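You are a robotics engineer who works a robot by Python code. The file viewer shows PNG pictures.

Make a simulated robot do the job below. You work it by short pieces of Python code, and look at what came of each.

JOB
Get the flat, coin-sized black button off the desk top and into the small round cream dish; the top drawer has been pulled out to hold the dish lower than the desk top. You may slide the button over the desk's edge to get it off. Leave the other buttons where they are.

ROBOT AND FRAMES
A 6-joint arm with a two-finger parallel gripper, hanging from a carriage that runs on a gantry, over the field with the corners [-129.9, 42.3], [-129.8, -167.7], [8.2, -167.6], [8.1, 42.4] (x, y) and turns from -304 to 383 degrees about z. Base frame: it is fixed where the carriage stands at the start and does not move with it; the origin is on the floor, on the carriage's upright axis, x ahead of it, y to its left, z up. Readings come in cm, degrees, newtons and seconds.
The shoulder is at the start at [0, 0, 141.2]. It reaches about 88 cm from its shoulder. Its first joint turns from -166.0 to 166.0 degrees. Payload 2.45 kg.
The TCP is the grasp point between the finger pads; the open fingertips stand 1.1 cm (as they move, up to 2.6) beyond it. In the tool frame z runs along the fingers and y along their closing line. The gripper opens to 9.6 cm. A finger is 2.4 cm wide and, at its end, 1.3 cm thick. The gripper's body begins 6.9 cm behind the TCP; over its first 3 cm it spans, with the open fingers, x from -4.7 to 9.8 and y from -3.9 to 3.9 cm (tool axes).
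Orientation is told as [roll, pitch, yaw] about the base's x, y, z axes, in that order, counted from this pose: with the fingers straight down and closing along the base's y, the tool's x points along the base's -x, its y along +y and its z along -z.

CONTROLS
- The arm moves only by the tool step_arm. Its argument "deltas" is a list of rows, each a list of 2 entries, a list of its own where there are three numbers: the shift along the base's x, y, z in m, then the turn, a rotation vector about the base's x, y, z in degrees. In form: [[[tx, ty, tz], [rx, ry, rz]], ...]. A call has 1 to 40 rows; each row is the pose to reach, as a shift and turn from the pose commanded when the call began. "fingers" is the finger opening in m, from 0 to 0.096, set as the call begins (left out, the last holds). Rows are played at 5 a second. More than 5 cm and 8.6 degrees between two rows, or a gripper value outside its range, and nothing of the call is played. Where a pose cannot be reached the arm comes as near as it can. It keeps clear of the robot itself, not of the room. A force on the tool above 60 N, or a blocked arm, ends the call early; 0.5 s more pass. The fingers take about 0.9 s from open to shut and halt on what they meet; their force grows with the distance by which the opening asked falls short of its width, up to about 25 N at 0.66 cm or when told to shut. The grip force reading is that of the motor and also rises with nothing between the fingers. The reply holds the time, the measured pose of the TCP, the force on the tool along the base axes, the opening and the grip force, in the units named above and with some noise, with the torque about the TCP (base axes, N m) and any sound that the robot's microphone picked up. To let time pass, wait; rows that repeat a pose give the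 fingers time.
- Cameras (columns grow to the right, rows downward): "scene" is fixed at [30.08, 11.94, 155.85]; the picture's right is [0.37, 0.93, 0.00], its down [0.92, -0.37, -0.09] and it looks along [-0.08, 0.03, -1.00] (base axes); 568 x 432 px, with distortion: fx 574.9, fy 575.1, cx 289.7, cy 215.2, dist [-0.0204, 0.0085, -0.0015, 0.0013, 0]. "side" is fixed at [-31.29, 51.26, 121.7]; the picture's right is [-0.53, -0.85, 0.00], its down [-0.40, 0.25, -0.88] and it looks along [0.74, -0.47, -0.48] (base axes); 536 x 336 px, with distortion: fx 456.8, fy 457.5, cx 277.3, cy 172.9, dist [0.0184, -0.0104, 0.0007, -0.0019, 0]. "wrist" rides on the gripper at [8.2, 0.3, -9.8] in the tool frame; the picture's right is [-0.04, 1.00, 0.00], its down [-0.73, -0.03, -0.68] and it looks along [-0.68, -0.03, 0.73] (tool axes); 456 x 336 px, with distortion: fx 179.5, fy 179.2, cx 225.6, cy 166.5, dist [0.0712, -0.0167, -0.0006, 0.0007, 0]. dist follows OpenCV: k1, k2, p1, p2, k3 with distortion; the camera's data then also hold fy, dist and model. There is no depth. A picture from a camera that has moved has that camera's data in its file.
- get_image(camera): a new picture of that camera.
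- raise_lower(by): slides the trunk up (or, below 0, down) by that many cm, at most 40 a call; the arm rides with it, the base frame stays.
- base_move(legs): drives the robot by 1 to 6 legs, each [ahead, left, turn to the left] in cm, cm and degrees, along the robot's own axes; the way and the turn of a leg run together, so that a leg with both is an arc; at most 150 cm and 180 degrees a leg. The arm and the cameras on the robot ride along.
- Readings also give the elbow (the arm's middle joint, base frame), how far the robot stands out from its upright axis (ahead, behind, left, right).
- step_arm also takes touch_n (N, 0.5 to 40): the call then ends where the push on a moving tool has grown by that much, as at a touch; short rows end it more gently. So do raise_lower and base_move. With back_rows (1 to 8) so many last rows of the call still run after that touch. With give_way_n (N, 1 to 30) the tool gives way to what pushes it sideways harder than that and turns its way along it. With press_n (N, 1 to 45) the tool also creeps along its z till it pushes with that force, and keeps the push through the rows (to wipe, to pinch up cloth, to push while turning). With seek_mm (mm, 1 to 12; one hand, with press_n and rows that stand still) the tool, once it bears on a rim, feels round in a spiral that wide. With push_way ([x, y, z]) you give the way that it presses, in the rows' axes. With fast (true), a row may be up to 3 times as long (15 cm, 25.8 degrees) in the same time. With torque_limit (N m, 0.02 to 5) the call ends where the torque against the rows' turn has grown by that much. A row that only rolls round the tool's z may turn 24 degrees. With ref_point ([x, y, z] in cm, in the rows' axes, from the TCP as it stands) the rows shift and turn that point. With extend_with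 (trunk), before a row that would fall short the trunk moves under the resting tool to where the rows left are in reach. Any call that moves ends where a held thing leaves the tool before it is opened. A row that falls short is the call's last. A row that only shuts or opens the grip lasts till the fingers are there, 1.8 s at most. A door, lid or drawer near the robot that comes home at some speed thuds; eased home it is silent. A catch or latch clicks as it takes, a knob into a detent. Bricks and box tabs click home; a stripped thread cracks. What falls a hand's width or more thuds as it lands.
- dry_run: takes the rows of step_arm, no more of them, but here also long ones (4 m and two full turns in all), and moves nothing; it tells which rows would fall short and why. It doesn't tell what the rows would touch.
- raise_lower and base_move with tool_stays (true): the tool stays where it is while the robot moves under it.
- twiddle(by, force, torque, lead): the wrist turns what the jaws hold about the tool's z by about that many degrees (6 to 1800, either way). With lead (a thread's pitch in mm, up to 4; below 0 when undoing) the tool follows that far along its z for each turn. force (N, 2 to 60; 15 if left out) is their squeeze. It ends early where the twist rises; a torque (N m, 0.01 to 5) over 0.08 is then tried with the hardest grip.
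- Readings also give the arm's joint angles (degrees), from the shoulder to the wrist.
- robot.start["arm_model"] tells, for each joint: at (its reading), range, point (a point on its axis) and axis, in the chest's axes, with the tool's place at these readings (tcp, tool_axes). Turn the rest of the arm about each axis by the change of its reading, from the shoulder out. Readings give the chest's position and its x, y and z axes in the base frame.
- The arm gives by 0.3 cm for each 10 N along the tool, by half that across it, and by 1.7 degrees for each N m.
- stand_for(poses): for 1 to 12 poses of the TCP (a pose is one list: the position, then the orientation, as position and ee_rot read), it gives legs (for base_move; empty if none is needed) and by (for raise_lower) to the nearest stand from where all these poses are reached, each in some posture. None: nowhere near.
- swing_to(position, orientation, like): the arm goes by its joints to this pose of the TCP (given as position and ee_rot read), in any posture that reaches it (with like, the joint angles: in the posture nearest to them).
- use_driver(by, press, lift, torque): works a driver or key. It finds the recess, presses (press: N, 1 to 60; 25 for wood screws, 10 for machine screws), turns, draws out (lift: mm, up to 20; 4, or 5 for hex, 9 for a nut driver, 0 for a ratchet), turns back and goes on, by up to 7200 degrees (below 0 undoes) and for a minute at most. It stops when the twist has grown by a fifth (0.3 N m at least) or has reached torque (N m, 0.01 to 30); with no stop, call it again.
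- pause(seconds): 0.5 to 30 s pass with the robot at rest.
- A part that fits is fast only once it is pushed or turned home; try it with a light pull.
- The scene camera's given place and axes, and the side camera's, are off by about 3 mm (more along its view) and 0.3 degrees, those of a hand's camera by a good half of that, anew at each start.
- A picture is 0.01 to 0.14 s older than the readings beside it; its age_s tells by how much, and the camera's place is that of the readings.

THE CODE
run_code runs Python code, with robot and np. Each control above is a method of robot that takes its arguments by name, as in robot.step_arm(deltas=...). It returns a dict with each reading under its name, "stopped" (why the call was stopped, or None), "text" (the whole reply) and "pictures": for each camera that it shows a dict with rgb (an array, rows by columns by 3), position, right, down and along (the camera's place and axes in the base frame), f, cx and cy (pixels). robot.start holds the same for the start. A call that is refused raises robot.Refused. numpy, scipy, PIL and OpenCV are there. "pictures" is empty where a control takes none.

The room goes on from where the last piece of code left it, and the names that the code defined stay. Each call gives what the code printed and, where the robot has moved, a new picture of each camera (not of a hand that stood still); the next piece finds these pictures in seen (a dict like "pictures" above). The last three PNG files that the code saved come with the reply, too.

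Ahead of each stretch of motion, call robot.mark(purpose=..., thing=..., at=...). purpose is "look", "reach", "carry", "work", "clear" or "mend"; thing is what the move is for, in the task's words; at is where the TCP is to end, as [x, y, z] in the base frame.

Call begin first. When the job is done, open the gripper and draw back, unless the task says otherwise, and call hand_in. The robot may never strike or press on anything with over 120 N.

Request:
begin()

```text
The code runs in /workdir/runs/start0.
t: 0.0
position: [32.78, 41.47, 94.38]
ee_rot: [0.0, 0.0, 0.0]
contact_force: [-0.7, 0.1, -0.6]
moment: [0.0, -0.01, 0.02]
width: 9.58
grip_force: 0.1
joint angles: [-51.7, 33.0, 0.0, 69.5, 0.0, -102.5, 51.7]
elbow: [14.01, 17.45, 113.48]
trunk travel left (down, up): [-52.6, 7.6]
robot x, y, heading: [0.44, -0.17, -0.0]
stands out: [38.0, 9.7, 48.4, 9.7]
chest position: [-0.07, 0.04, 141.24]
chest axes: [[1.0, 0.0, 0.0], [0.0, 1.0, 0.0], [0.0, 0.0, 1.0]]
at 0 s; pictures: scene, wrist, side
```

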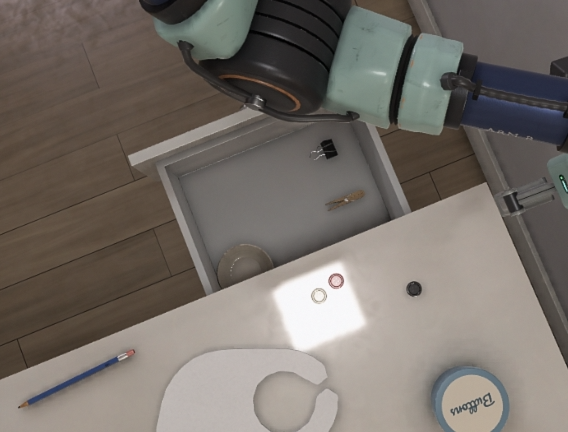

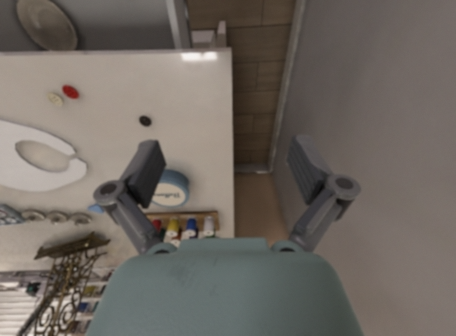

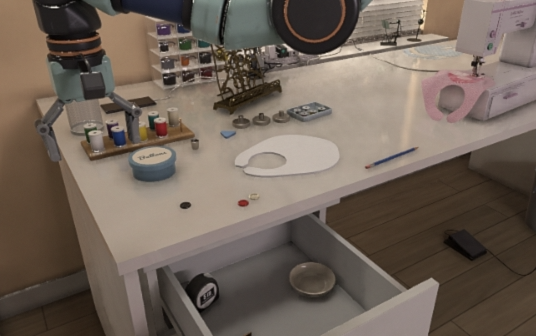

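```python
import cv2, json
from PIL import Image
S=robot.start
print(S.keys())
for k,p in S['pictures'].items():
    print(k,{a:b for a,b in p.items() if a!='rgb'},p['rgb'].shape)
print(S['arm_model'])
def up(rgb,name,s=3,box=None):
    im=Image.fromarray(np.asarray(rgb).astype(np.uint8))
    if box: im=im.crop(box)
    im=im.resize((int(im.width*s),int(im.height*s)),Image.BICUBIC); im.save(name)
for k,p in S['pictures'].items(): up(p['rgb'],k+'0.png',2.5)
```

```text
dict_keys(['stopped', 'text', 't', 'position', 'ee_rot', 'contact_force', 'moment', 'width', 'grip_force', 'joint angles', 'elbow', 'trunk travel left (down, up)', 'robot x, y, heading', 'stands out', 'chest position', 'chest axes', 'pictures', 'arm_model'])
scene {'position': array([ 30.08,  11.94, 155.85]), 'right': array([0.3716, 0.9284, 0.    ]), 'down': array([ 0.9248, -0.3702, -0.0884]), 'along': array([-0.082 ,  0.0328, -0.9961]), 'f': 574.9, 'cx': 289.7, 'cy': 215.2, 'fy': 575.1, 'dist': array([-0.0204,  0.0085, -0.0015,  0.0013,  0.    ]), 'model': 'radial', 'age_s': 0.085} (432, 568, 3)
wrist {'position': array([ 24.59,  41.74, 104.11]), 'right': array([3.940e-02, 9.992e-01, 8.000e-04]), 'down': array([ 0.7352, -0.0295,  0.6772]), 'along': array([ 0.6767, -0.0261, -0.7358]), 'f': 179.5, 'cx': 225.6, 'cy': 166.5, 'fy': 179.2, 'dist': array([ 0.0712, -0.0167, -0.0006,  0.0007,  0.    ]), 'model': 'radial', 'age_s': 0.102} (336, 456, 3)
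side {'position': array([-31.29,  51.26, 121.7 ]), 'right': array([-0.5321, -0.8467,  0.    ]), 'down': array([-0.4027,  0.2531, -0.8797]), 'along': array([ 0.7448, -0.4681, -0.4756]), 'f': 456.8, 'cx': 277.3, 'cy': 172.9, 'fy': 457.5, 'dist': array([ 0.0184, -0.0104,  0.0007, -0.0019,  0.    ]), 'model': 'radial', 'age_s': 0.093} (336, 536, 3)
{'at': [-51.7, 33.04, 0.0, 69.51, 0.0, -102.55, 51.7], 'range': [[-164.0, 164.0], [-66.0, 124.0], [0.0, 0.0], [2.0, 147.0], [-164.0, 164.0], [-115.0, 55.0], [-172.0, 172.0]], 'point': [[0.0, 0.0, 10.09], [0.0, 0.0, 0.0], [3.59, 4.54, -8.9], [13.86, 17.54, -27.69], [20.23, 25.62, -29.13], [32.74, 41.45, -24.64], [32.74, 41.45, -31.64]], 'axis': [[0.0, 0.0, -1.0], [0.7848, -0.6198, 0.0], [0.0, 0.0, 0.0], [0.7848, -0.6198, 0.0], [0.605, 0.766, 0.2172], [0.7848, -0.6198, 0.0], [0.0, 0.0, -1.0]], 'slides': [False, False, False, False, False, False, False], 'tcp': [32.74, 41.45, -46.8], 'tool_axes': [[-1.0, -0.0001, 0.0], [-0.0001, 1.0, 0.0], [0.0, 0.0, -1.0]]}
at 0 s; pictures: scene0.png, wrist0.png, side0.png
```

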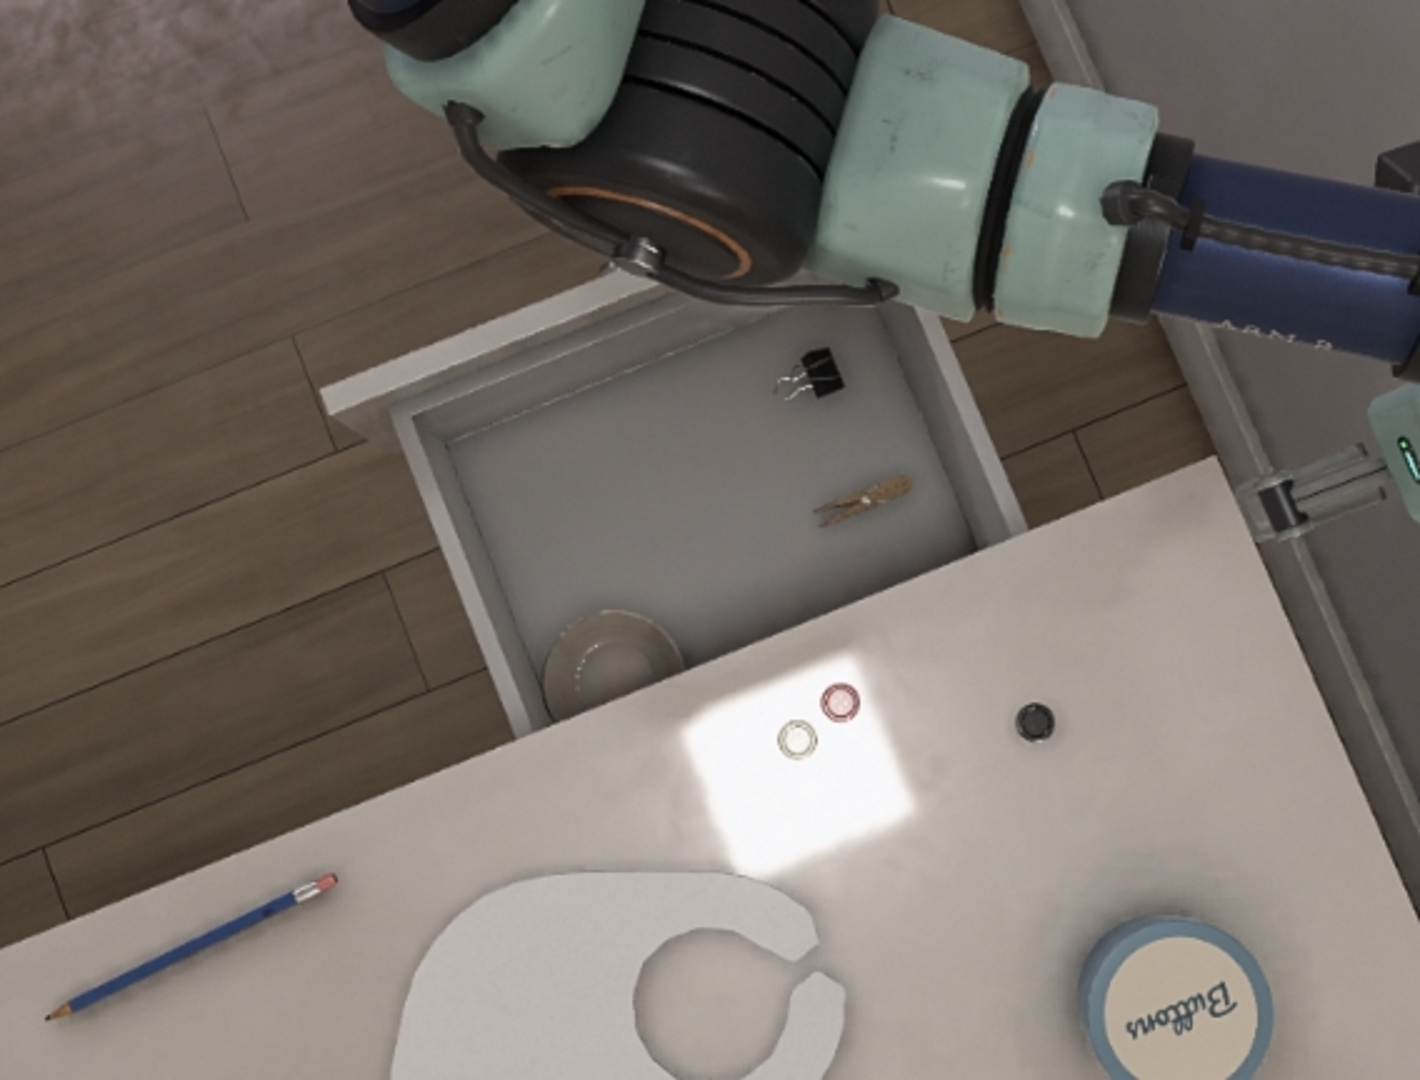

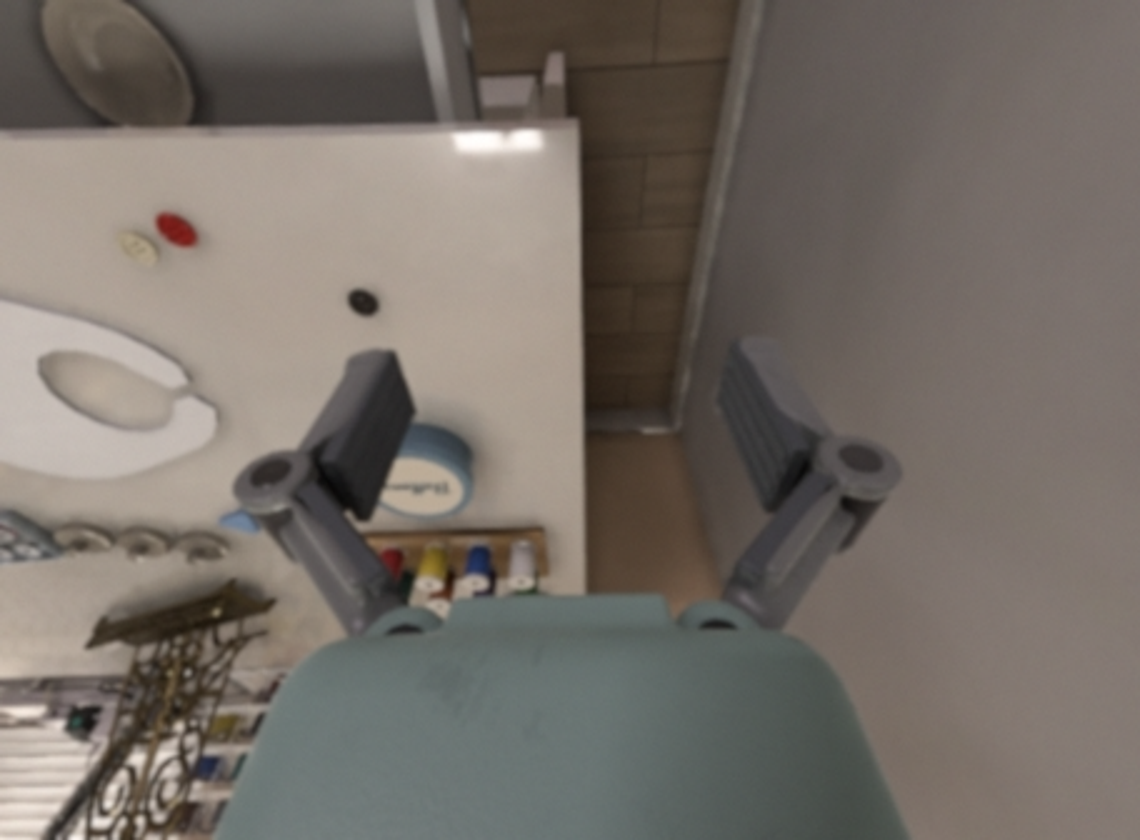

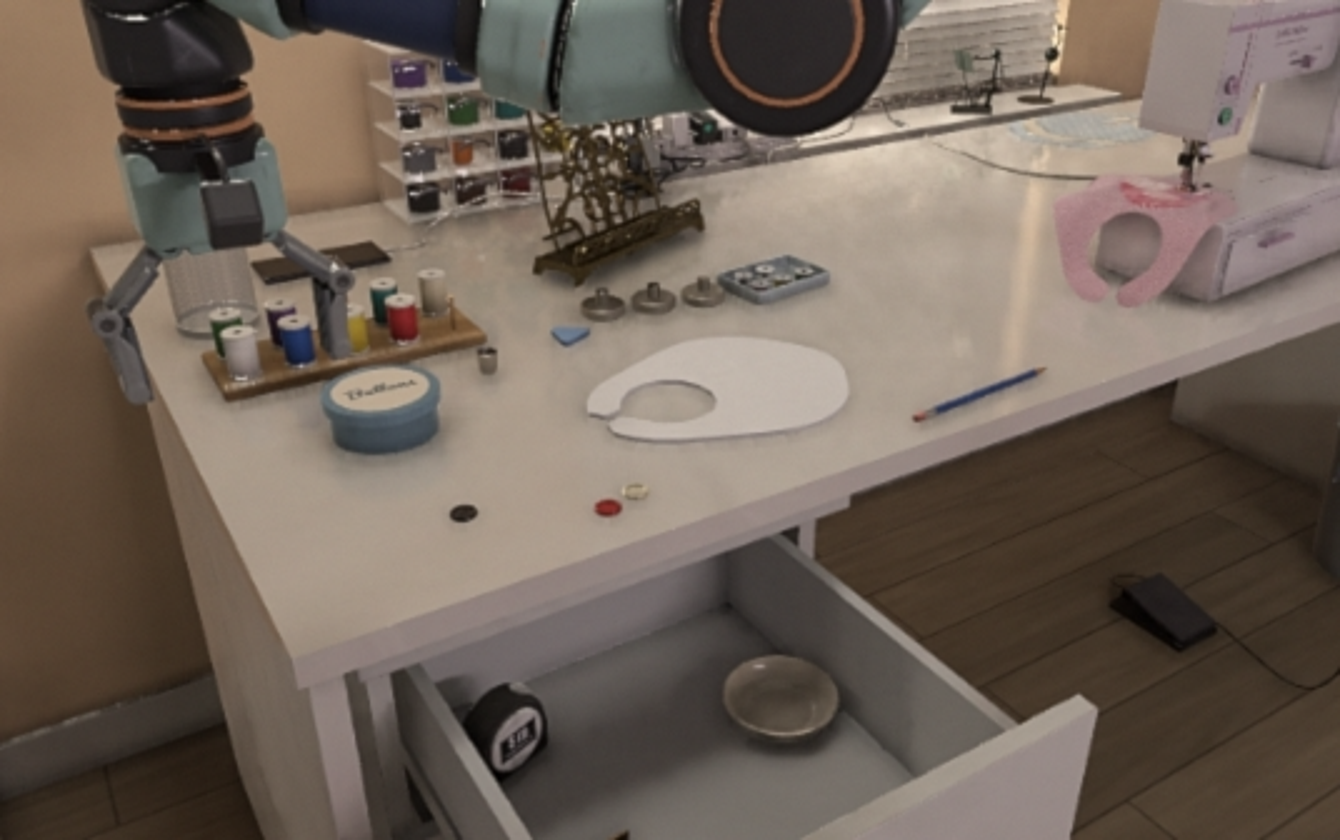

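```python
def avg(cam,n=8):
    ims=[]
    for i in range(n):
        r=robot.get_image(camera=cam)
        p=r['pictures'][cam] if 'pictures' in r else r
        ims.append(p['rgb'].astype(float))
    p=dict(p); p['rgb']=np.mean(ims,0); return p
P0={c:avg(c) for c in ['scene','side','wrist']}
def K(p): return np.array([[p['f'],0,p['cx']],[0,p['fy'],p['cy']],[0,0,1.]])
def Rm(p):
    R=np.array([p['right'],p['down'],p['along']]); u,s,v=np.linalg.svd(R); return u@v
def ray(p,uv):
    xy=cv2.undistortPoints(np.array([[uv]],float),K(p),np.array(p['dist'],float))[0,0]
    d=Rm(p).T@np.array([xy[0],xy[1],1]); return np.array(p['position'],float),d/np.linalg.norm(d)
def proj(p,X):
    X=np.atleast_2d(X).astype(float); c=(X-p['position'])@Rm(p).T
    return cv2.projectPoints(c,np.zeros(3),np.zeros(3),K(p),np.array(p['dist'],float))[0][:,0]
def onz(p,uv,z):
    o,d=ray(p,uv); return o+d*(z-o[2])/d[2]
def tri(obs):
    A=np.zeros((3,3));b=np.zeros(3);rs=[ray(p,uv) for p,uv in obs]
    for o,d in rs:
        M=np.eye(3)-np.outer(d,d);A+=M;b+=M@o
    X=np.linalg.solve(A,b)
    return X,[round(float(np.linalg.norm(np.cross(X-o,d))),2) for o,d in rs]
def crop(p,box,s,name,gain=1.0,marks=None):
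    x0,y0,x1,y1=box
    im=np.clip(p['rgb'][y0:y1,x0:x1].astype(float)*gain,0,255).astype(np.uint8)
    im=cv2.resize(im,None,fx=s,fy=s,interpolation=cv2.INTER_CUBIC)
    if marks is not None:
        for u,v in marks: cv2.circle(im,(int(round((u-x0+.5)*s-.5)),int(round((v-y0+.5)*s-.5))),1,(0,255,0),-1)
    Image.fromarray(im).save(name)
crop(P0['scene'],(195,170,505,330),4,'a.png',1.15)
crop(P0['side'],(100,170,450,336),4,'b.png',1.3)
crop(P0['wrist'],(0,0,260,150),5,'c.png',1.3)
```

```text
at 0 s; pictures: a.png, b.png, c.png
```

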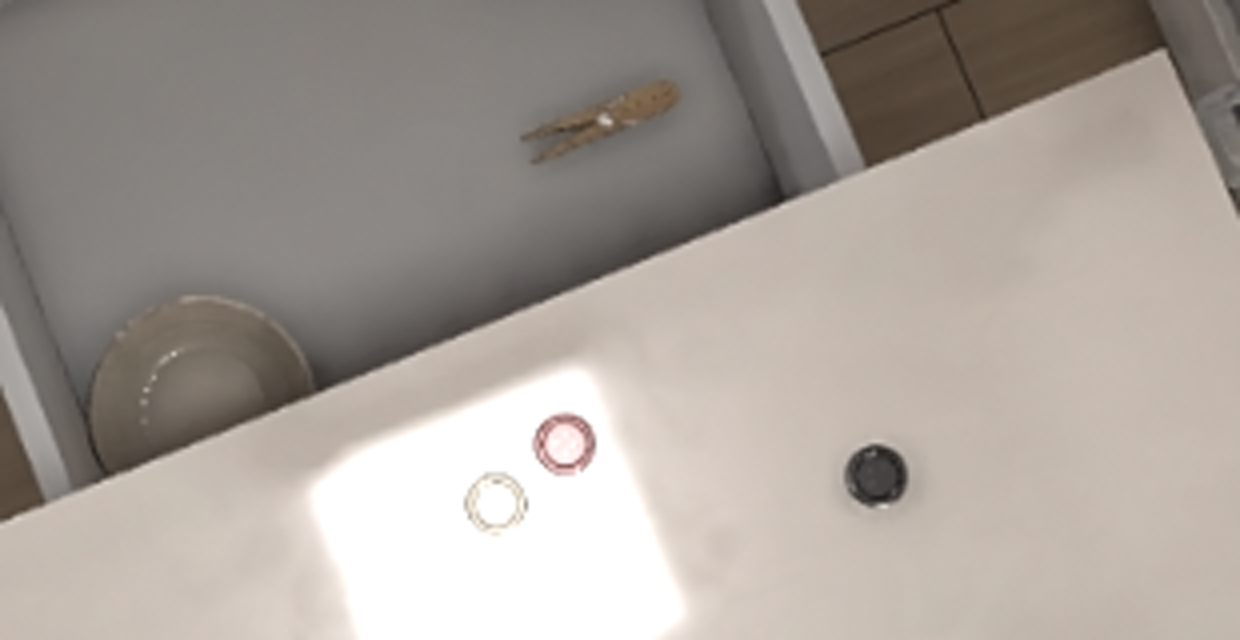

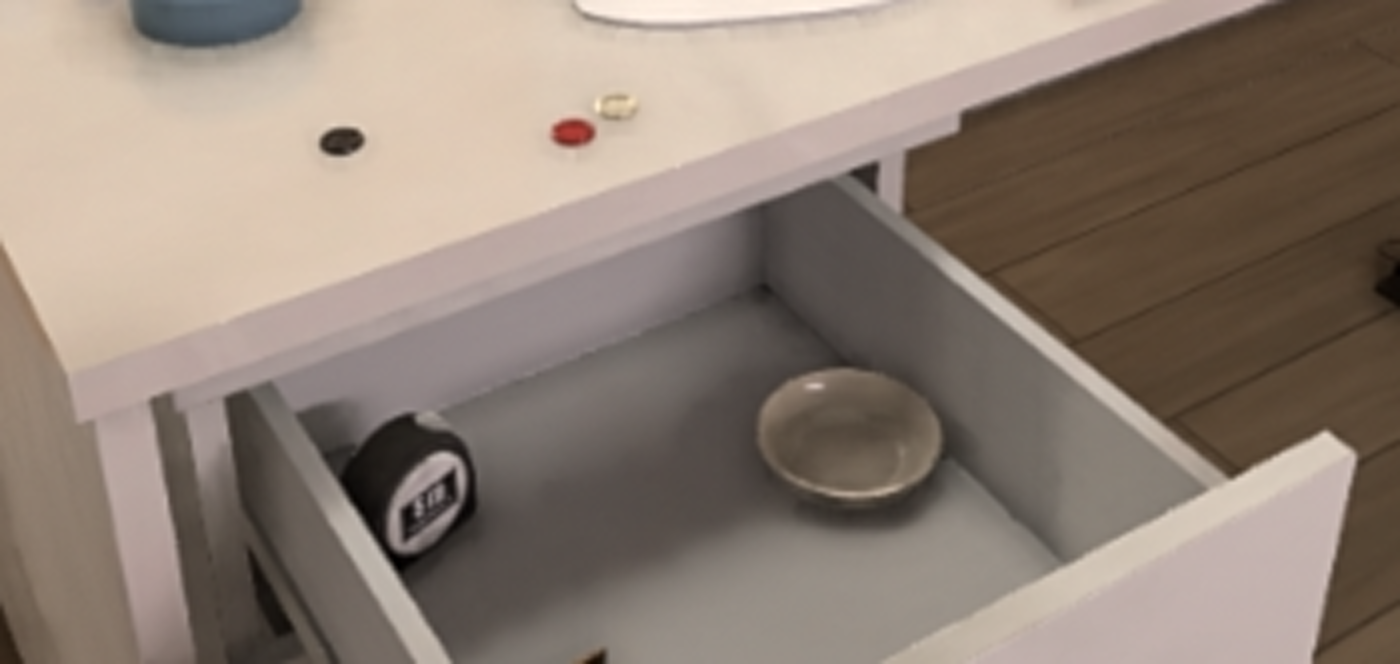

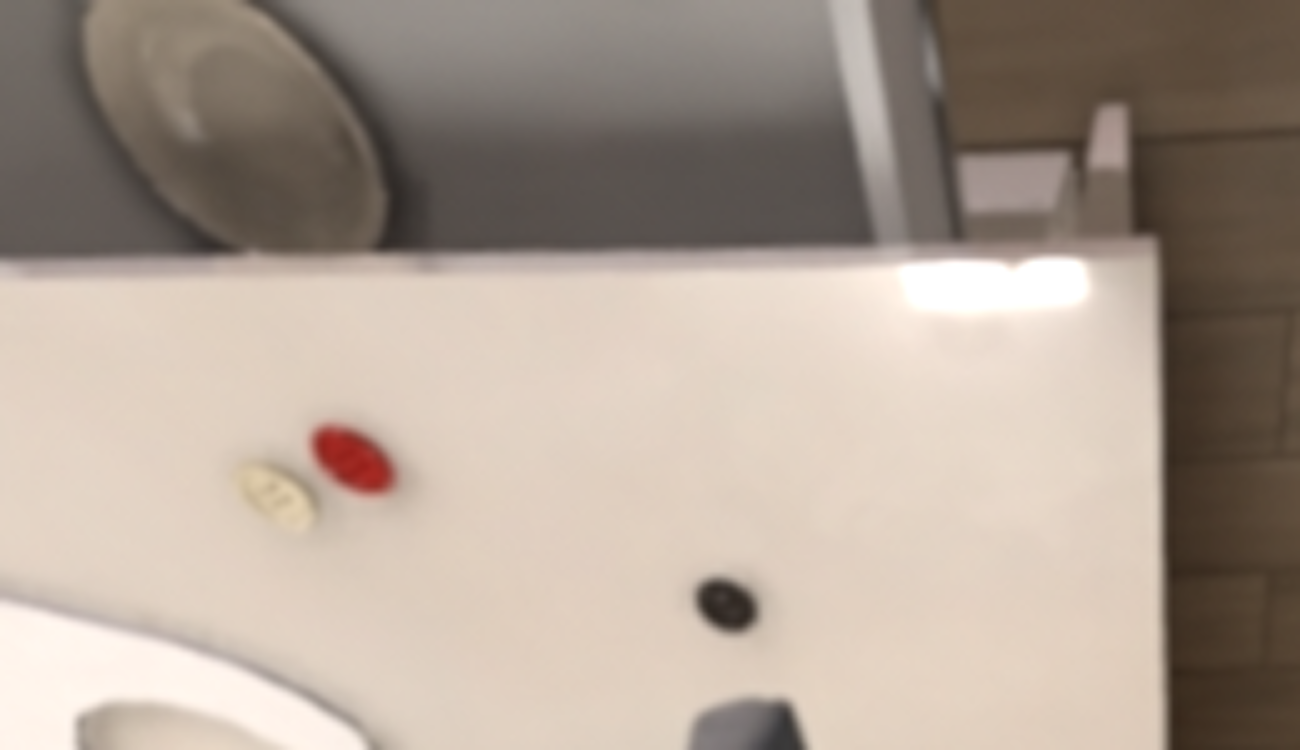

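```python
def A(u,v): return (195+(u+.5)/4-.5,170+(v+.5)/4-.5)
def B(u,v): return (100+(u+.5)/4-.5,170+(v+.5)/4-.5)
def C(u,v): return ((u+.5)/5-.5,(v+.5)/5-.5)
sc,sd,wr=P0['scene'],P0['side'],P0['wrist']
pts={'black':(A(876,475),B(341,141),C(726,604)),'red':(A(565,443),B(573,132),C(353,459)),'cream':(A(496,503),B(616,105),C(276,496)),'corner':(A(1165,47),B(69,375),C(1158,252))}
for k,(a,b,c) in pts.items():
    print(k,tri([(sc,a),(sd,b),(wr,c)]),tri([(sc,a),(sd,b)]),tri([(sc,a),(wr,c)]))
for z in (75,75.5,76):
  print(z,'edge',[onz(sc,q,z).round(2) for q in [A(1165,47),A(865,169),A(318,390),A(0,523),(0,378)]])
  print('  side',[onz(sd,q,z).round(2) for q in [B(69,375),B(600,194),B(1150,5)]])
from scipy.optimize import least_squares
rim={'scene':[A(90,420),A(100,365),A(130,322),A(190,296),A(250,305),A(295,345),A(314,385),A(103,470)],
'side':[B(757,436),B(775,392),B(845,367),B(905,383),B(942,435),B(920,479),B(855,500),B(790,482)],
'wrist':[C(83,30),C(97,100),C(150,185),C(220,243),C(385,205),C(370,145),C(320,70),C(255,10)]}
def res(x,cams):
    r=[]
    for c in cams:
        for uv in rim[c]:
            X=onz(P0[c],uv,x[2]); r.append(np.hypot(X[0]-x[0],X[1]-x[1])-x[3])
    return r
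for cams in (['scene','side'],['scene','side','wrist'],['scene','wrist']):
    s=least_squares(res,[27,5,60,4.5],args=(cams,));print(cams,s.x,np.abs(s.fun).max())
```

```text
black (array([39.51717217, 27.05166027, 75.41092191]), [0.31, 0.21, 0.11]) (array([39.45330881, 27.00679421, 75.48161146]), [0.26, 0.26]) (array([39.53784599, 26.93632634, 75.12409565]), [0.19, 0.19])
red (array([34.54616456, 17.43344494, 75.26333012]), [0.35, 0.2, 0.21]) (array([34.41789762, 17.3860532 , 75.45559471]), [0.25, 0.25]) (array([34.53853334, 17.27737467, 74.87586372]), [0.23, 0.23])
cream (array([35.60416476, 14.44085123, 75.27142573]), [0.39, 0.23, 0.2]) (array([35.46619588, 14.40997786, 75.45177945]), [0.29, 0.29]) (array([35.59092122, 14.25658047, 74.92438921]), [0.25, 0.25])
corner (array([29.594596  , 42.32511002, 75.27977197]), [0.32, 0.18, 0.25]) (array([29.39198191, 42.33997393, 75.34005843]), [0.21, 0.21]) (array([29.54919391, 42.16862347, 75.62300399]), [0.27, 0.27])
75 edge [array([29.31, 42.26, 75.  ]), array([29.35, 30.67, 75.  ]), array([29.39,  9.86, 75.  ]), array([29.57, -2.16, 75.  ]), array([ 29.56, -31.21,  75.  ])]
  side [array([30.  , 42.44, 75.  ]), array([29.92, 18.73, 75.  ]), array([ 29.96, -15.36,  75.  ])]
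75.5 edge [array([29.32, 42.07, 75.5 ]), array([29.35, 30.55, 75.5 ]), array([29.4 ,  9.88, 75.5 ]), array([29.58, -2.07, 75.5 ]), array([ 29.56, -30.94,  75.5 ])]
  side [array([29.35, 42.54, 75.5 ]), array([29.26, 19.08, 75.5 ]), array([ 29.3 , -14.64,  75.5 ])]
76 edge [array([29.32, 41.89, 76.  ]), array([29.36, 30.44, 76.  ]), array([29.4 ,  9.89, 76.  ]), array([29.58, -1.99, 76.  ]), array([ 29.56, -30.68,  76.  ])]
  side [array([28.69, 42.63, 76.  ]), array([28.61, 19.43, 76.  ]), array([ 28.65, -13.93,  76.  ])]
['scene', 'side'] [28.55110641  4.55468018 55.50883477  5.11192763] 0.446172669560152
['scene', 'side', 'wrist'] [28.65316811  4.5795443  55.34673708  5.11314776] 0.40648218470035324
['scene', 'wrist'] [28.50491426  4.34494931 54.90333976  5.11618663] 0.2433987200369785
at 0 s; pictures: none, as the robot has not moved
```

```python
def S25(u,v): return ((u+.5)/2.5-.5,(v+.5)/2.5-.5)
print('front outer top corner',tri([(sc,S25(321,389)),(sd,B(1356,454))]))
print('front inner top corner',tri([(sc,S25(329,414)),(sd,B(1327,431))]))
print('side wall top/front',tri([(sc,S25(391,408)),(sd,B(1230,480))]))
for z in (66,67,68):
    print(z,'right wall inner top',onz(sc,S25(412,417),z).round(1),onz(sc,S25(535,730),z).round(1),'| side',onz(sd,B(832,180),z).round(1),onz(sd,B(1208,488),z).round(1))
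    print(z,'left wall inner top',onz(sc,A(838,178),z).round(1),onz(sc,A(765,0),z).round(1),'| side',onz(sd,B(272,383),z).round(1),onz(sd,B(445,660),z).round(1))
for z in (52,53,54):
    print(z,'floor edge',onz(sc,S25(447,443),z).round(1),onz(sc,S25(540,680),z).round(1),'| side',onz(sd,B(765,290),z).round(1),onz(sd,B(1060,560),z).round(1))
crop(sc,(399,274,429,304),24,'a.png',1.2)
crop(sd,(170,193,200,217),24,'b.png',1.3)
crop(wr,(85,105,375,260),4.5,'c.png',1.6)
```

```text
front outer top corner (array([ 4.94037964, -4.85246711, 67.42456038]), [0.33, 0.33])
front inner top corner (array([ 6.60701781, -4.93320172, 67.42968379]), [0.33, 0.33])
side wall top/front (array([ 7.60984575, -1.03889411, 65.80163212]), [0.83, 0.83])
66 right wall inner top [ 8.1 -0.6 66. ] [29.4 -0.5 66. ] | side [36.1  1.  66. ] [ 8.   1.2 66. ]
66 left wall inner top [29.2 31.6 66. ] [21.6 31.7 66. ] | side [36.2 33.  66. ] [16.9 33.1 66. ]
67 right wall inner top [ 8.4 -0.5 67. ] [29.4 -0.4 67. ] | side [34.9  1.9 67. ] [ 7.3  2.1 67. ]
67 left wall inner top [29.2 31.4 67. ] [21.7 31.5 67. ] | side [35.  33.3 67. ] [16.1 33.4 67. ]
68 right wall inner top [ 8.6 -0.4 68. ] [29.4 -0.2 68. ] | side [33.7  2.8 68. ] [ 6.6  2.9 68. ]
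68 left wall inner top [29.2 31.2 68. ] [21.8 31.3 68. ] | side [33.8 33.6 68. ] [15.2 33.7 68. ]
52 floor edge [ 7.5 -0.9 52. ] [26.1 -0.8 52. ] | side [45.2 -0.8 52. ] [18.1 -1.1 52. ]
53 floor edge [ 7.7 -0.8 53. ] [26.1 -0.7 53. ] | side [44.1 -0.1 53. ] [17.4 -0.4 53. ]
54 floor edge [ 7.9 -0.6 54. ] [26.1 -0.6 54. ] | side [43.   0.6 54. ] [16.7  0.4 54. ]
at 0 s; pictures: a.png, b.png, c.png
```

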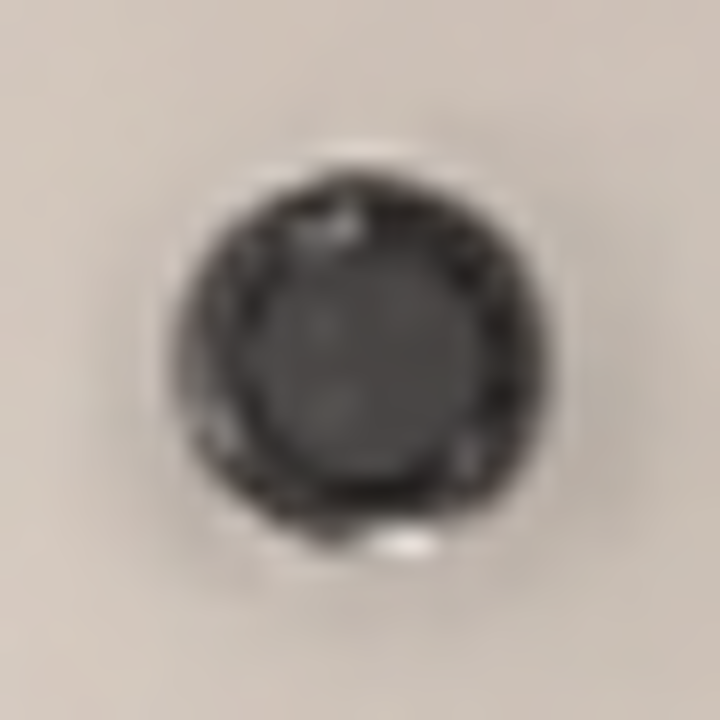

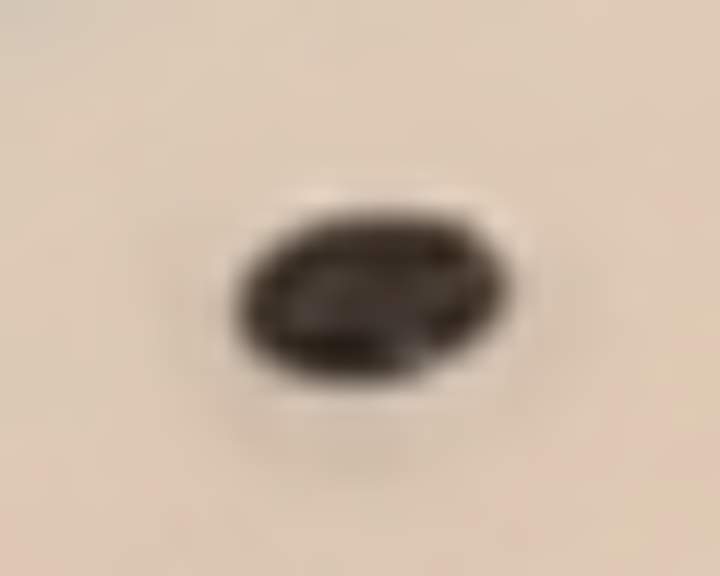

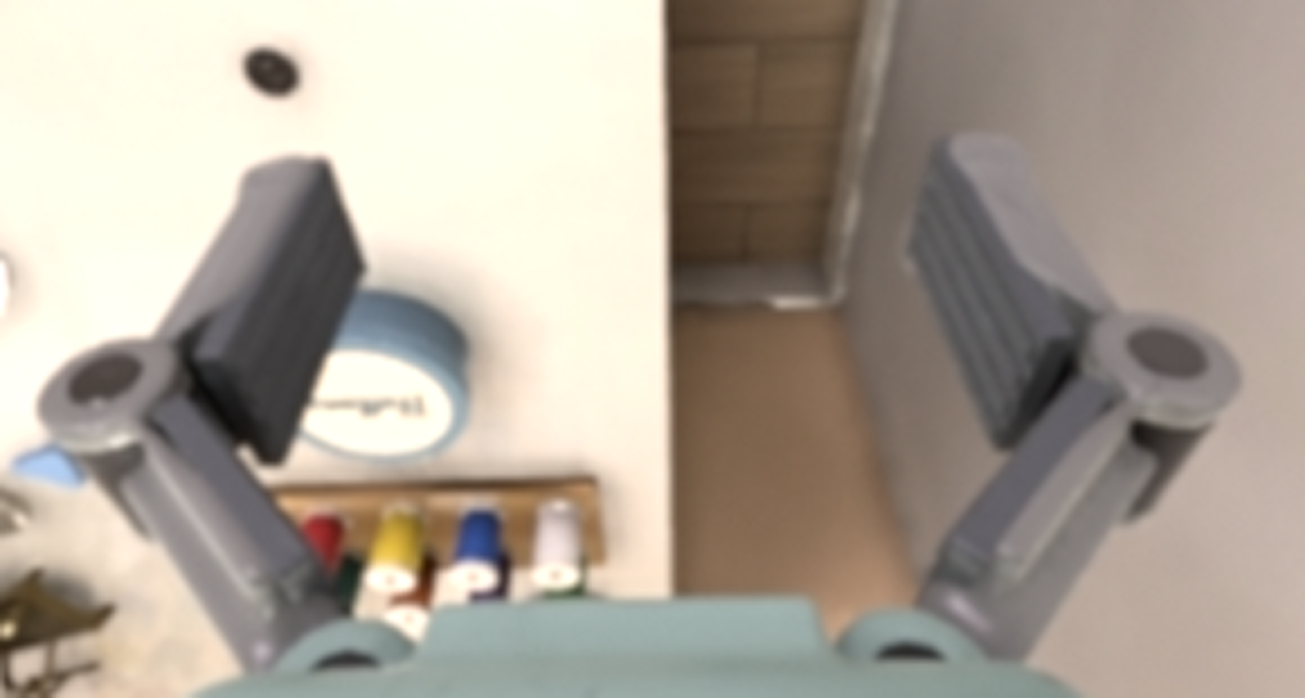

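```python
def rows_line(d,rot=(0,0,0),n=8):
    t=np.arange(1,n+1)/n; s=3*t**2-2*t**3
    return [[list(map(float,np.array(d)*k/100)),list(map(float,np.array(rot)*k))] for k in s]
def show(r):
    print({k:r.get(k) for k in ['stopped','t','position','ee_rot','contact_force','moment','width','grip_force','joint angles']})
p0=np.array(S['position']); tgt=np.array([39.5,27.0,80.3])
rows=rows_line(tgt-p0,n=9)
d=robot.dry_run(deltas=rows+[[list((tgt-p0+[0,0,-3])/100),[0,0,0]]]); print(d['text'])
print(robot.stand_for(poses=[[39.5,27,77.6,0,0,0],[27,4.8,56.3,0,-20,0]]))
```

```text
every row is in reach
{'stopped': None, 'text': 'legs: []\nby: -20.0', 'legs': [], 'by': -20.0, 'pictures': {}}
at 0 s; pictures: scene, wrist, side
```

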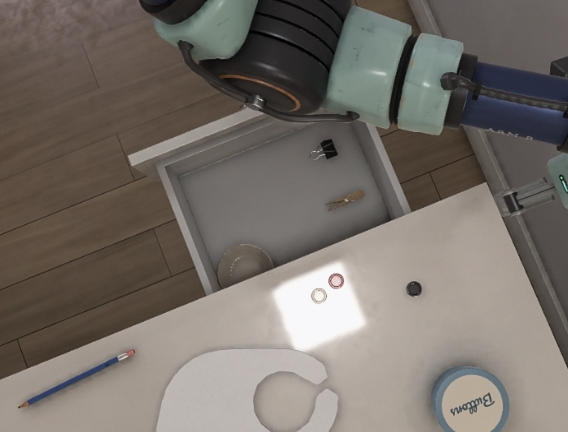

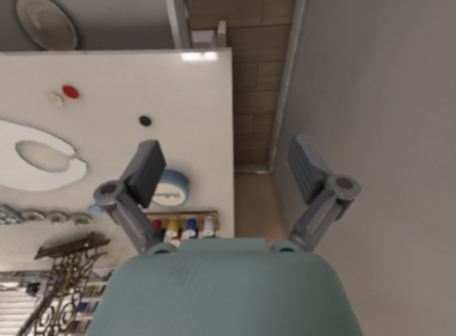

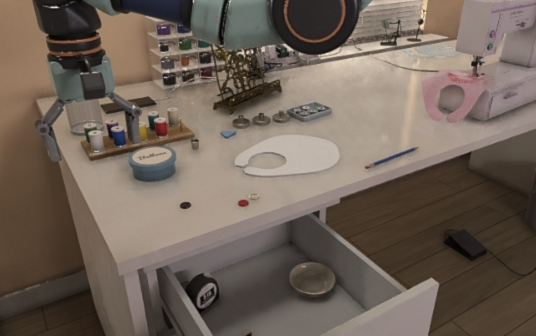

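```python
robot.mark(purpose="reach",thing="black button",at=[39.5,27.0,77.8])
r=robot.step_arm(deltas=rows,fingers=0.034); show(r)
cmd=tgt.copy()
P1={c:avg(c,6) for c in ['side','wrist']}
crop(P1['wrist'],(150,70,310,230),6,'a.png',1.2,marks=proj(P1['wrist'],[[39.5,27,75.4]]))
crop(P1['side'],(120,100,260,230),6,'b.png',1.2)
```

```text
{'stopped': None, 't': 2.3, 'position': [39.42, 26.96, 80.36], 'ee_rot': [0.0, 0.0, 0.0], 'contact_force': [0.1, 0.1, -0.4], 'moment': [-0.04, 0.01, 0.02], 'width': 3.37, 'grip_force': 0.0, 'joint angles': [-34.3, 24.9, 0.0, 56.4, 0.0, -81.4, 34.2]}
at 2 s; pictures: scene, wrist, side, a.png, b.png
```

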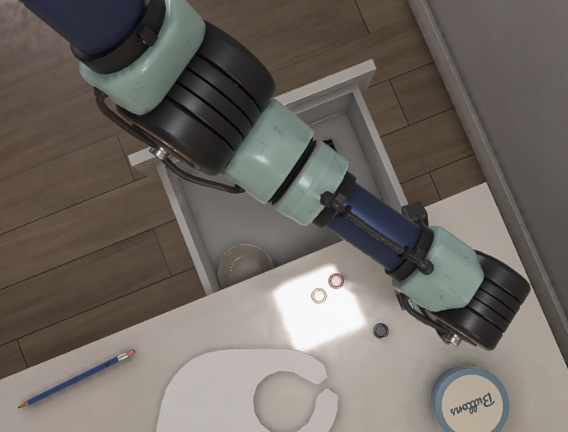

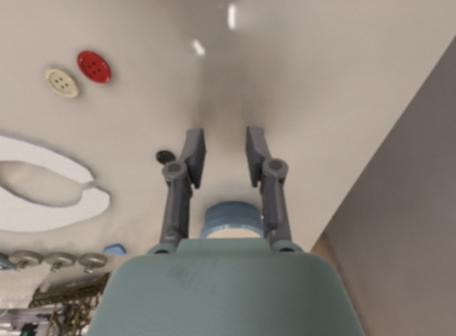

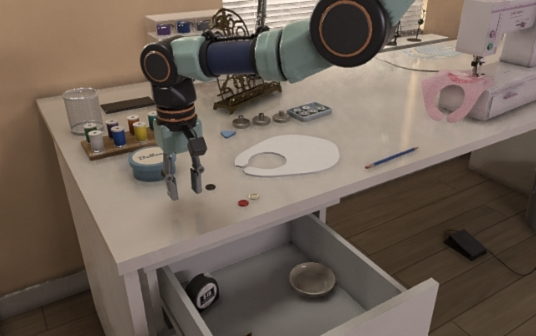

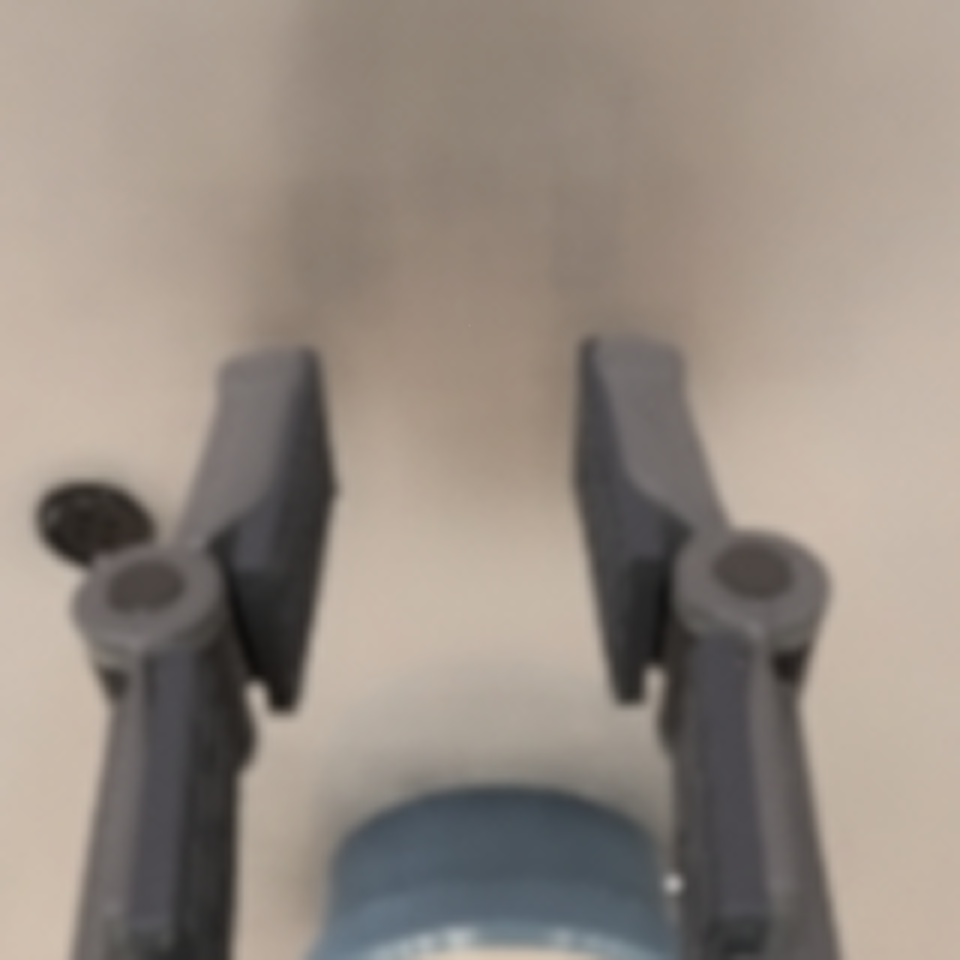

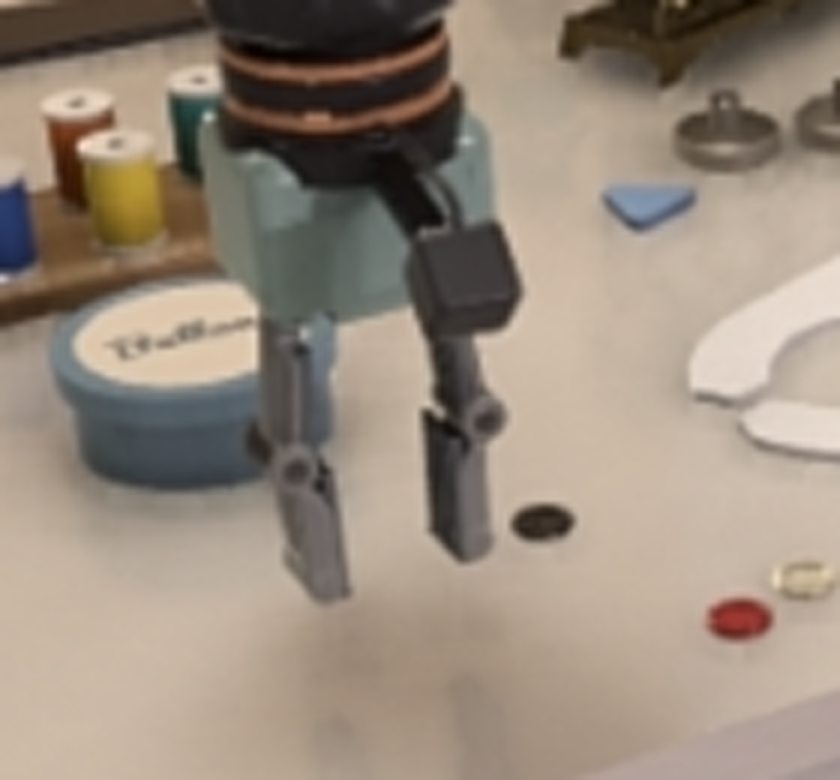

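```python
def dark(p,uv,rad=12):
    u,v=int(uv[0]),int(uv[1]); g=np.asarray(p['rgb'],float).mean(2)[v-rad:v+rad+1,u-rad:u+rad+1]
    g=cv2.resize(g,None,fx=8,fy=8,interpolation=cv2.INTER_CUBIC)
    m=(g<(np.median(g)+np.percentile(g,3))/2).astype(np.uint8)
    cs,_=cv2.findContours(m,cv2.RETR_EXTERNAL,cv2.CHAIN_APPROX_NONE); c=max(cs,key=cv2.contourArea)
    (x,y),(a,b),an=cv2.fitEllipse(c)
    return (u-rad+(x+.5)/8-.5,v-rad+(y+.5)/8-.5),(a/8,b/8)
P1={c:avg(c,6) for c in ['scene','side','wrist']}
a=dark(P1['scene'],(380,330),14); b=dark(P1['side'],(211,187),8)
print(a,dark(seen['scene'],(380,330),14),b)
w=(150+95.5/6-.5,70+525.5/6-.5)
print(tri([(P1['scene'],a[0]),(P1['side'],b[0]),(P1['wrist'],w)]),tri([(P1['scene'],a[0]),(P1['side'],b[0])]))
for z in (75,75.3,75.6): print(onz(P1['wrist'],w,z))
def redc(p,uv,rad=25):
    u,v=int(uv[0]),int(uv[1]); im=p['rgb'][v-rad:v+rad+1,u-rad:u+rad+1].astype(float)
    m=(im[...,0]/(im[...,1]+1)>1.7); ys,xs=np.nonzero(m); return (u-rad+xs.mean(),v-rad+ys.mean())
r0=redc(wr,C(353,459)); r1=redc(P1['wrist'],(94,67)); print(r0,r1,tri([(wr,r0),(P1['wrist'],r1)]))
print(tri([(wr,r0),(P1['wrist'],r1),(sc,pts['red'][0]),(sd,pts['red'][1])]))
print('bib tip',onz(sc,(337,397),75.3),onz(sc,(326,372),75.3),'tin',onz(sc,(471,405),79.3))
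```

```text
((380.5211639404297, 330.35178089141846), (15.360675811767578, 15.662013053894043)) ((380.5151319503784, 330.3488988876343), (15.344379425048828, 15.66381549835205)) ((209.90631675720215, 186.7007179260254), (5.92641019821167, 10.206786155700684))
(array([42.97900749, 20.39198759, 75.66189598]), [0.13, 0.12, 0.01]) (array([42.97516937, 20.38617625, 75.66820718]), [0.13, 0.13])
[43.51983578 20.09639341 75.        ]
[43.27490862 20.23662416 75.3       ]
[43.02998147 20.37685491 75.6       ]
(np.float64(70.0381679389313), np.float64(91.58015267175573)) (np.float64(93.49247606019152), np.float64(66.50205198358412)) (array([34.91566328, 16.94000053, 74.46585815]), [0.02, 0.02])
(array([34.60464743, 17.42266475, 75.25284577]), [0.16, 0.11, 0.39, 0.18])
bib tip [49.10537408 11.3018447  75.3       ] [45.41610211 11.17310466 75.3       ] tin [55.63243866 27.15163467 79.3       ]
at 2 s; pictures: none, as the robot has not moved
```

```python
tgt=np.array([43.15,20.33,79.2])
robot.mark(purpose="reach",thing="black button",at=[43.15,20.33,77.8])
r=robot.step_arm(deltas=rows_line(tgt-cmd,n=5)); show(r); cmd=tgt.copy()
P2={c:avg(c,6) for c in ['side','wrist']}
pp=np.array(r['position'])
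mk=[pp+[sx*1.2,sy*r['width']/2,-2.6] for sx in(-1,1) for sy in (-1,1)]+[[pp[0],pp[1],75.35]]
crop(P2['wrist'],(180,85,280,185),10,'a.png',1.2,marks=proj(P2['wrist'],mk))
print(proj(P2['wrist'],mk))
crop(P2['side'],(175,140,265,215),10,'b.png',1.2,marks=proj(P2['side'],mk))
```

```text
{'stopped': None, 't': 3.8, 'position': [43.05, 20.15, 79.3], 'ee_rot': [0.1, 0.0, 0.0], 'contact_force': [-0.6, 0.6, 0.1], 'moment': [0.03, -0.02, 0.01], 'width': 3.37, 'grip_force': 0.0, 'joint angles': [-25.2, 25.3, 0.0, 53.7, 0.1, -79.0, 25.1]}
[[202.34632405 124.72839897]
 [246.4607045  123.12081503]
 [205.96973879 149.70694582]
 [245.27900103 148.42211667]
 [224.99516172 128.4833028 ]]
at 4 s; pictures: scene, wrist, side, a.png, b.png
```

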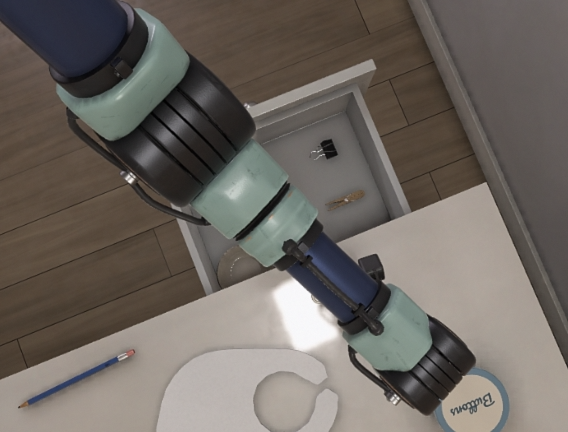

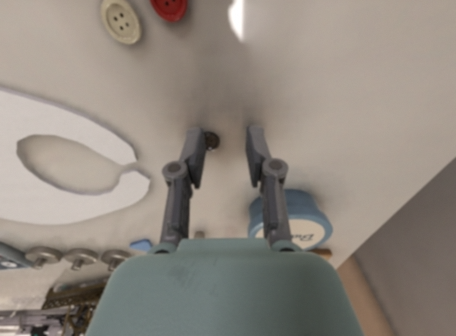

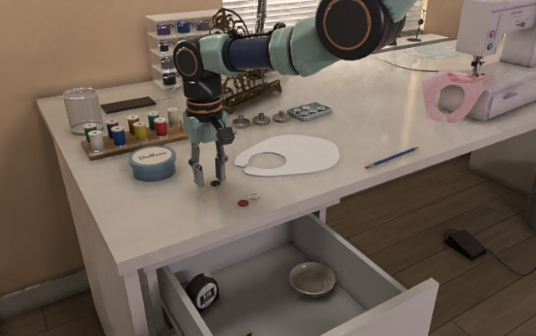

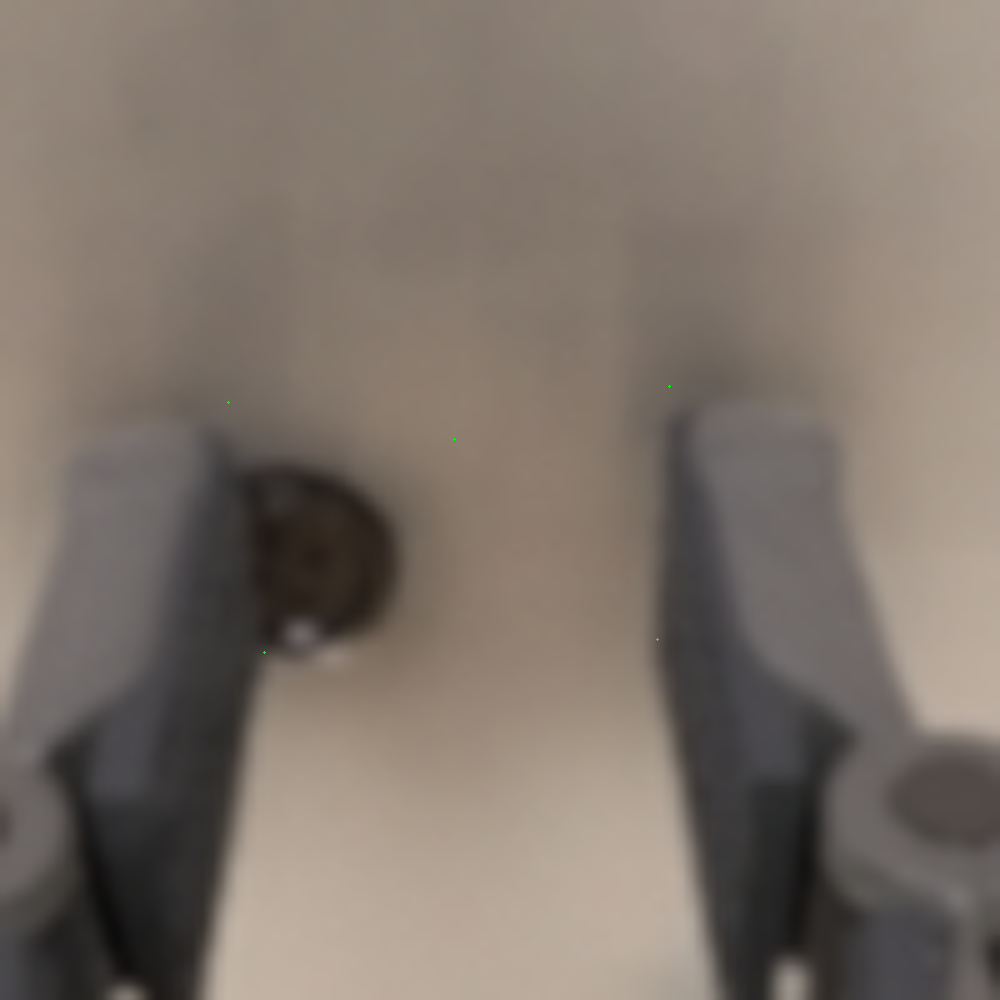

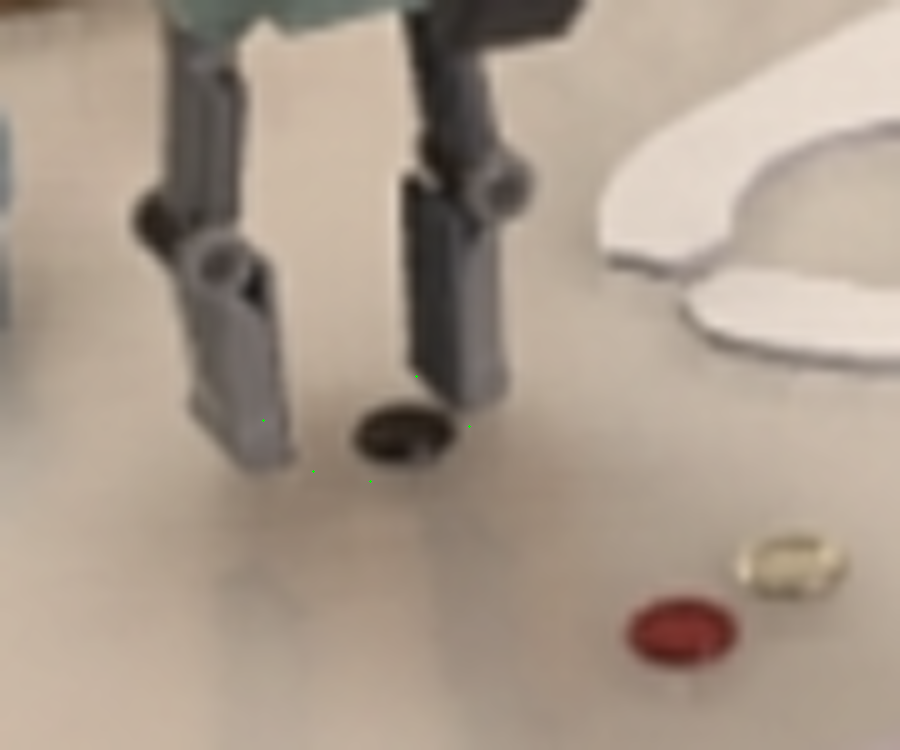

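```python
import time
def W10(u,v): return (180+(u+.5)/10-.5,85+(v+.5)/10-.5)
edge=[W10(250,472),W10(290,464),W10(340,477),W10(380,510),W10(398,560),W10(385,610),W10(355,640),W10(280,657)]
for z in (75.0,75.3,75.6):
    X=np.array([onz(P2['wrist'],e,z) for e in edge])
    s=least_squares(lambda x:np.hypot(X[:,0]-x[0],X[:,1]-x[1])-x[2],[44,19,1.1]); print(z,s.x)
b2=(175+405.5/10-.5,140+434.5/10-.5)
print(onz(P2['side'],b2,75.55),onz(P1['side'],b[0],75.55))
print(tri([(P2['side'],b2),(P2['wrist'],W10(293,560))]))
time.sleep(2)
q=robot.get_image(camera='wrist'); print(q.get('t'),q.get('text'))
q=avg('wrist',6); print(np.abs(q['rgb']-P2['wrist']['rgb'])[125:155,200:225].max())
# fingertip corners
print(tri([(P2['wrist'],W10(215,425)),(P2['side'],(175+46,140+40.5))]),tri([(P2['wrist'],W10(672,408)),(P2['side'],(175+29.2,140+46))]))
```

```text
75.0 [44.53453269 18.50055002  1.07570119]
75.3 [44.32779751 18.54336479  1.0526669 ]
75.6 [44.12106234 18.58617957  1.02963261]
[44.09372253 18.87566778 75.55      ] [43.25884421 20.4040588  75.55      ]
(array([44.27294806, 18.70357355, 75.39216603]), [0.09, 0.09])
None taken
7.166666666666671
(array([41.87659552, 18.45153686, 77.04601548]), [0.06, 0.06]) (array([42.12530506, 21.95036823, 76.69737595]), [0.11, 0.11])
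at 4 s; pictures: none, as the robot has not moved
```

```python
tgt=np.array([44.38,18.68,78.6])
robot.mark(purpose="reach",thing="black button",at=[44.35,18.6,77.6])
r=robot.step_arm(deltas=rows_line(tgt-cmd,n=3)); show(r); cmd=tgt.copy()
P3={c:avg(c,6) for c in ['side','wrist']}
pp=np.array(r['position'])
mk=[[pp[0],pp[1],75.3]]
crop(P3['wrist'],(180,85,280,185),10,'a.png',1.2,marks=proj(P3['wrist'],mk))
crop(P3['side'],(175,140,265,215),10,'b.png',1.2,marks=proj(P3['side'],mk))
```

```text
{'stopped': None, 't': 4.9, 'position': [44.36, 18.61, 78.73], 'ee_rot': [0.1, 0.0, 0.0], 'contact_force': [0.2, 0.5, 0.7], 'moment': [0.0, -0.01, -0.01], 'width': 3.37, 'grip_force': 0.1, 'joint angles': [-22.8, 27.0, 0.0, 49.8, 0.0, -76.8, 22.8]}
at 5 s; pictures: scene, wrist, side, a.png, b.png
```

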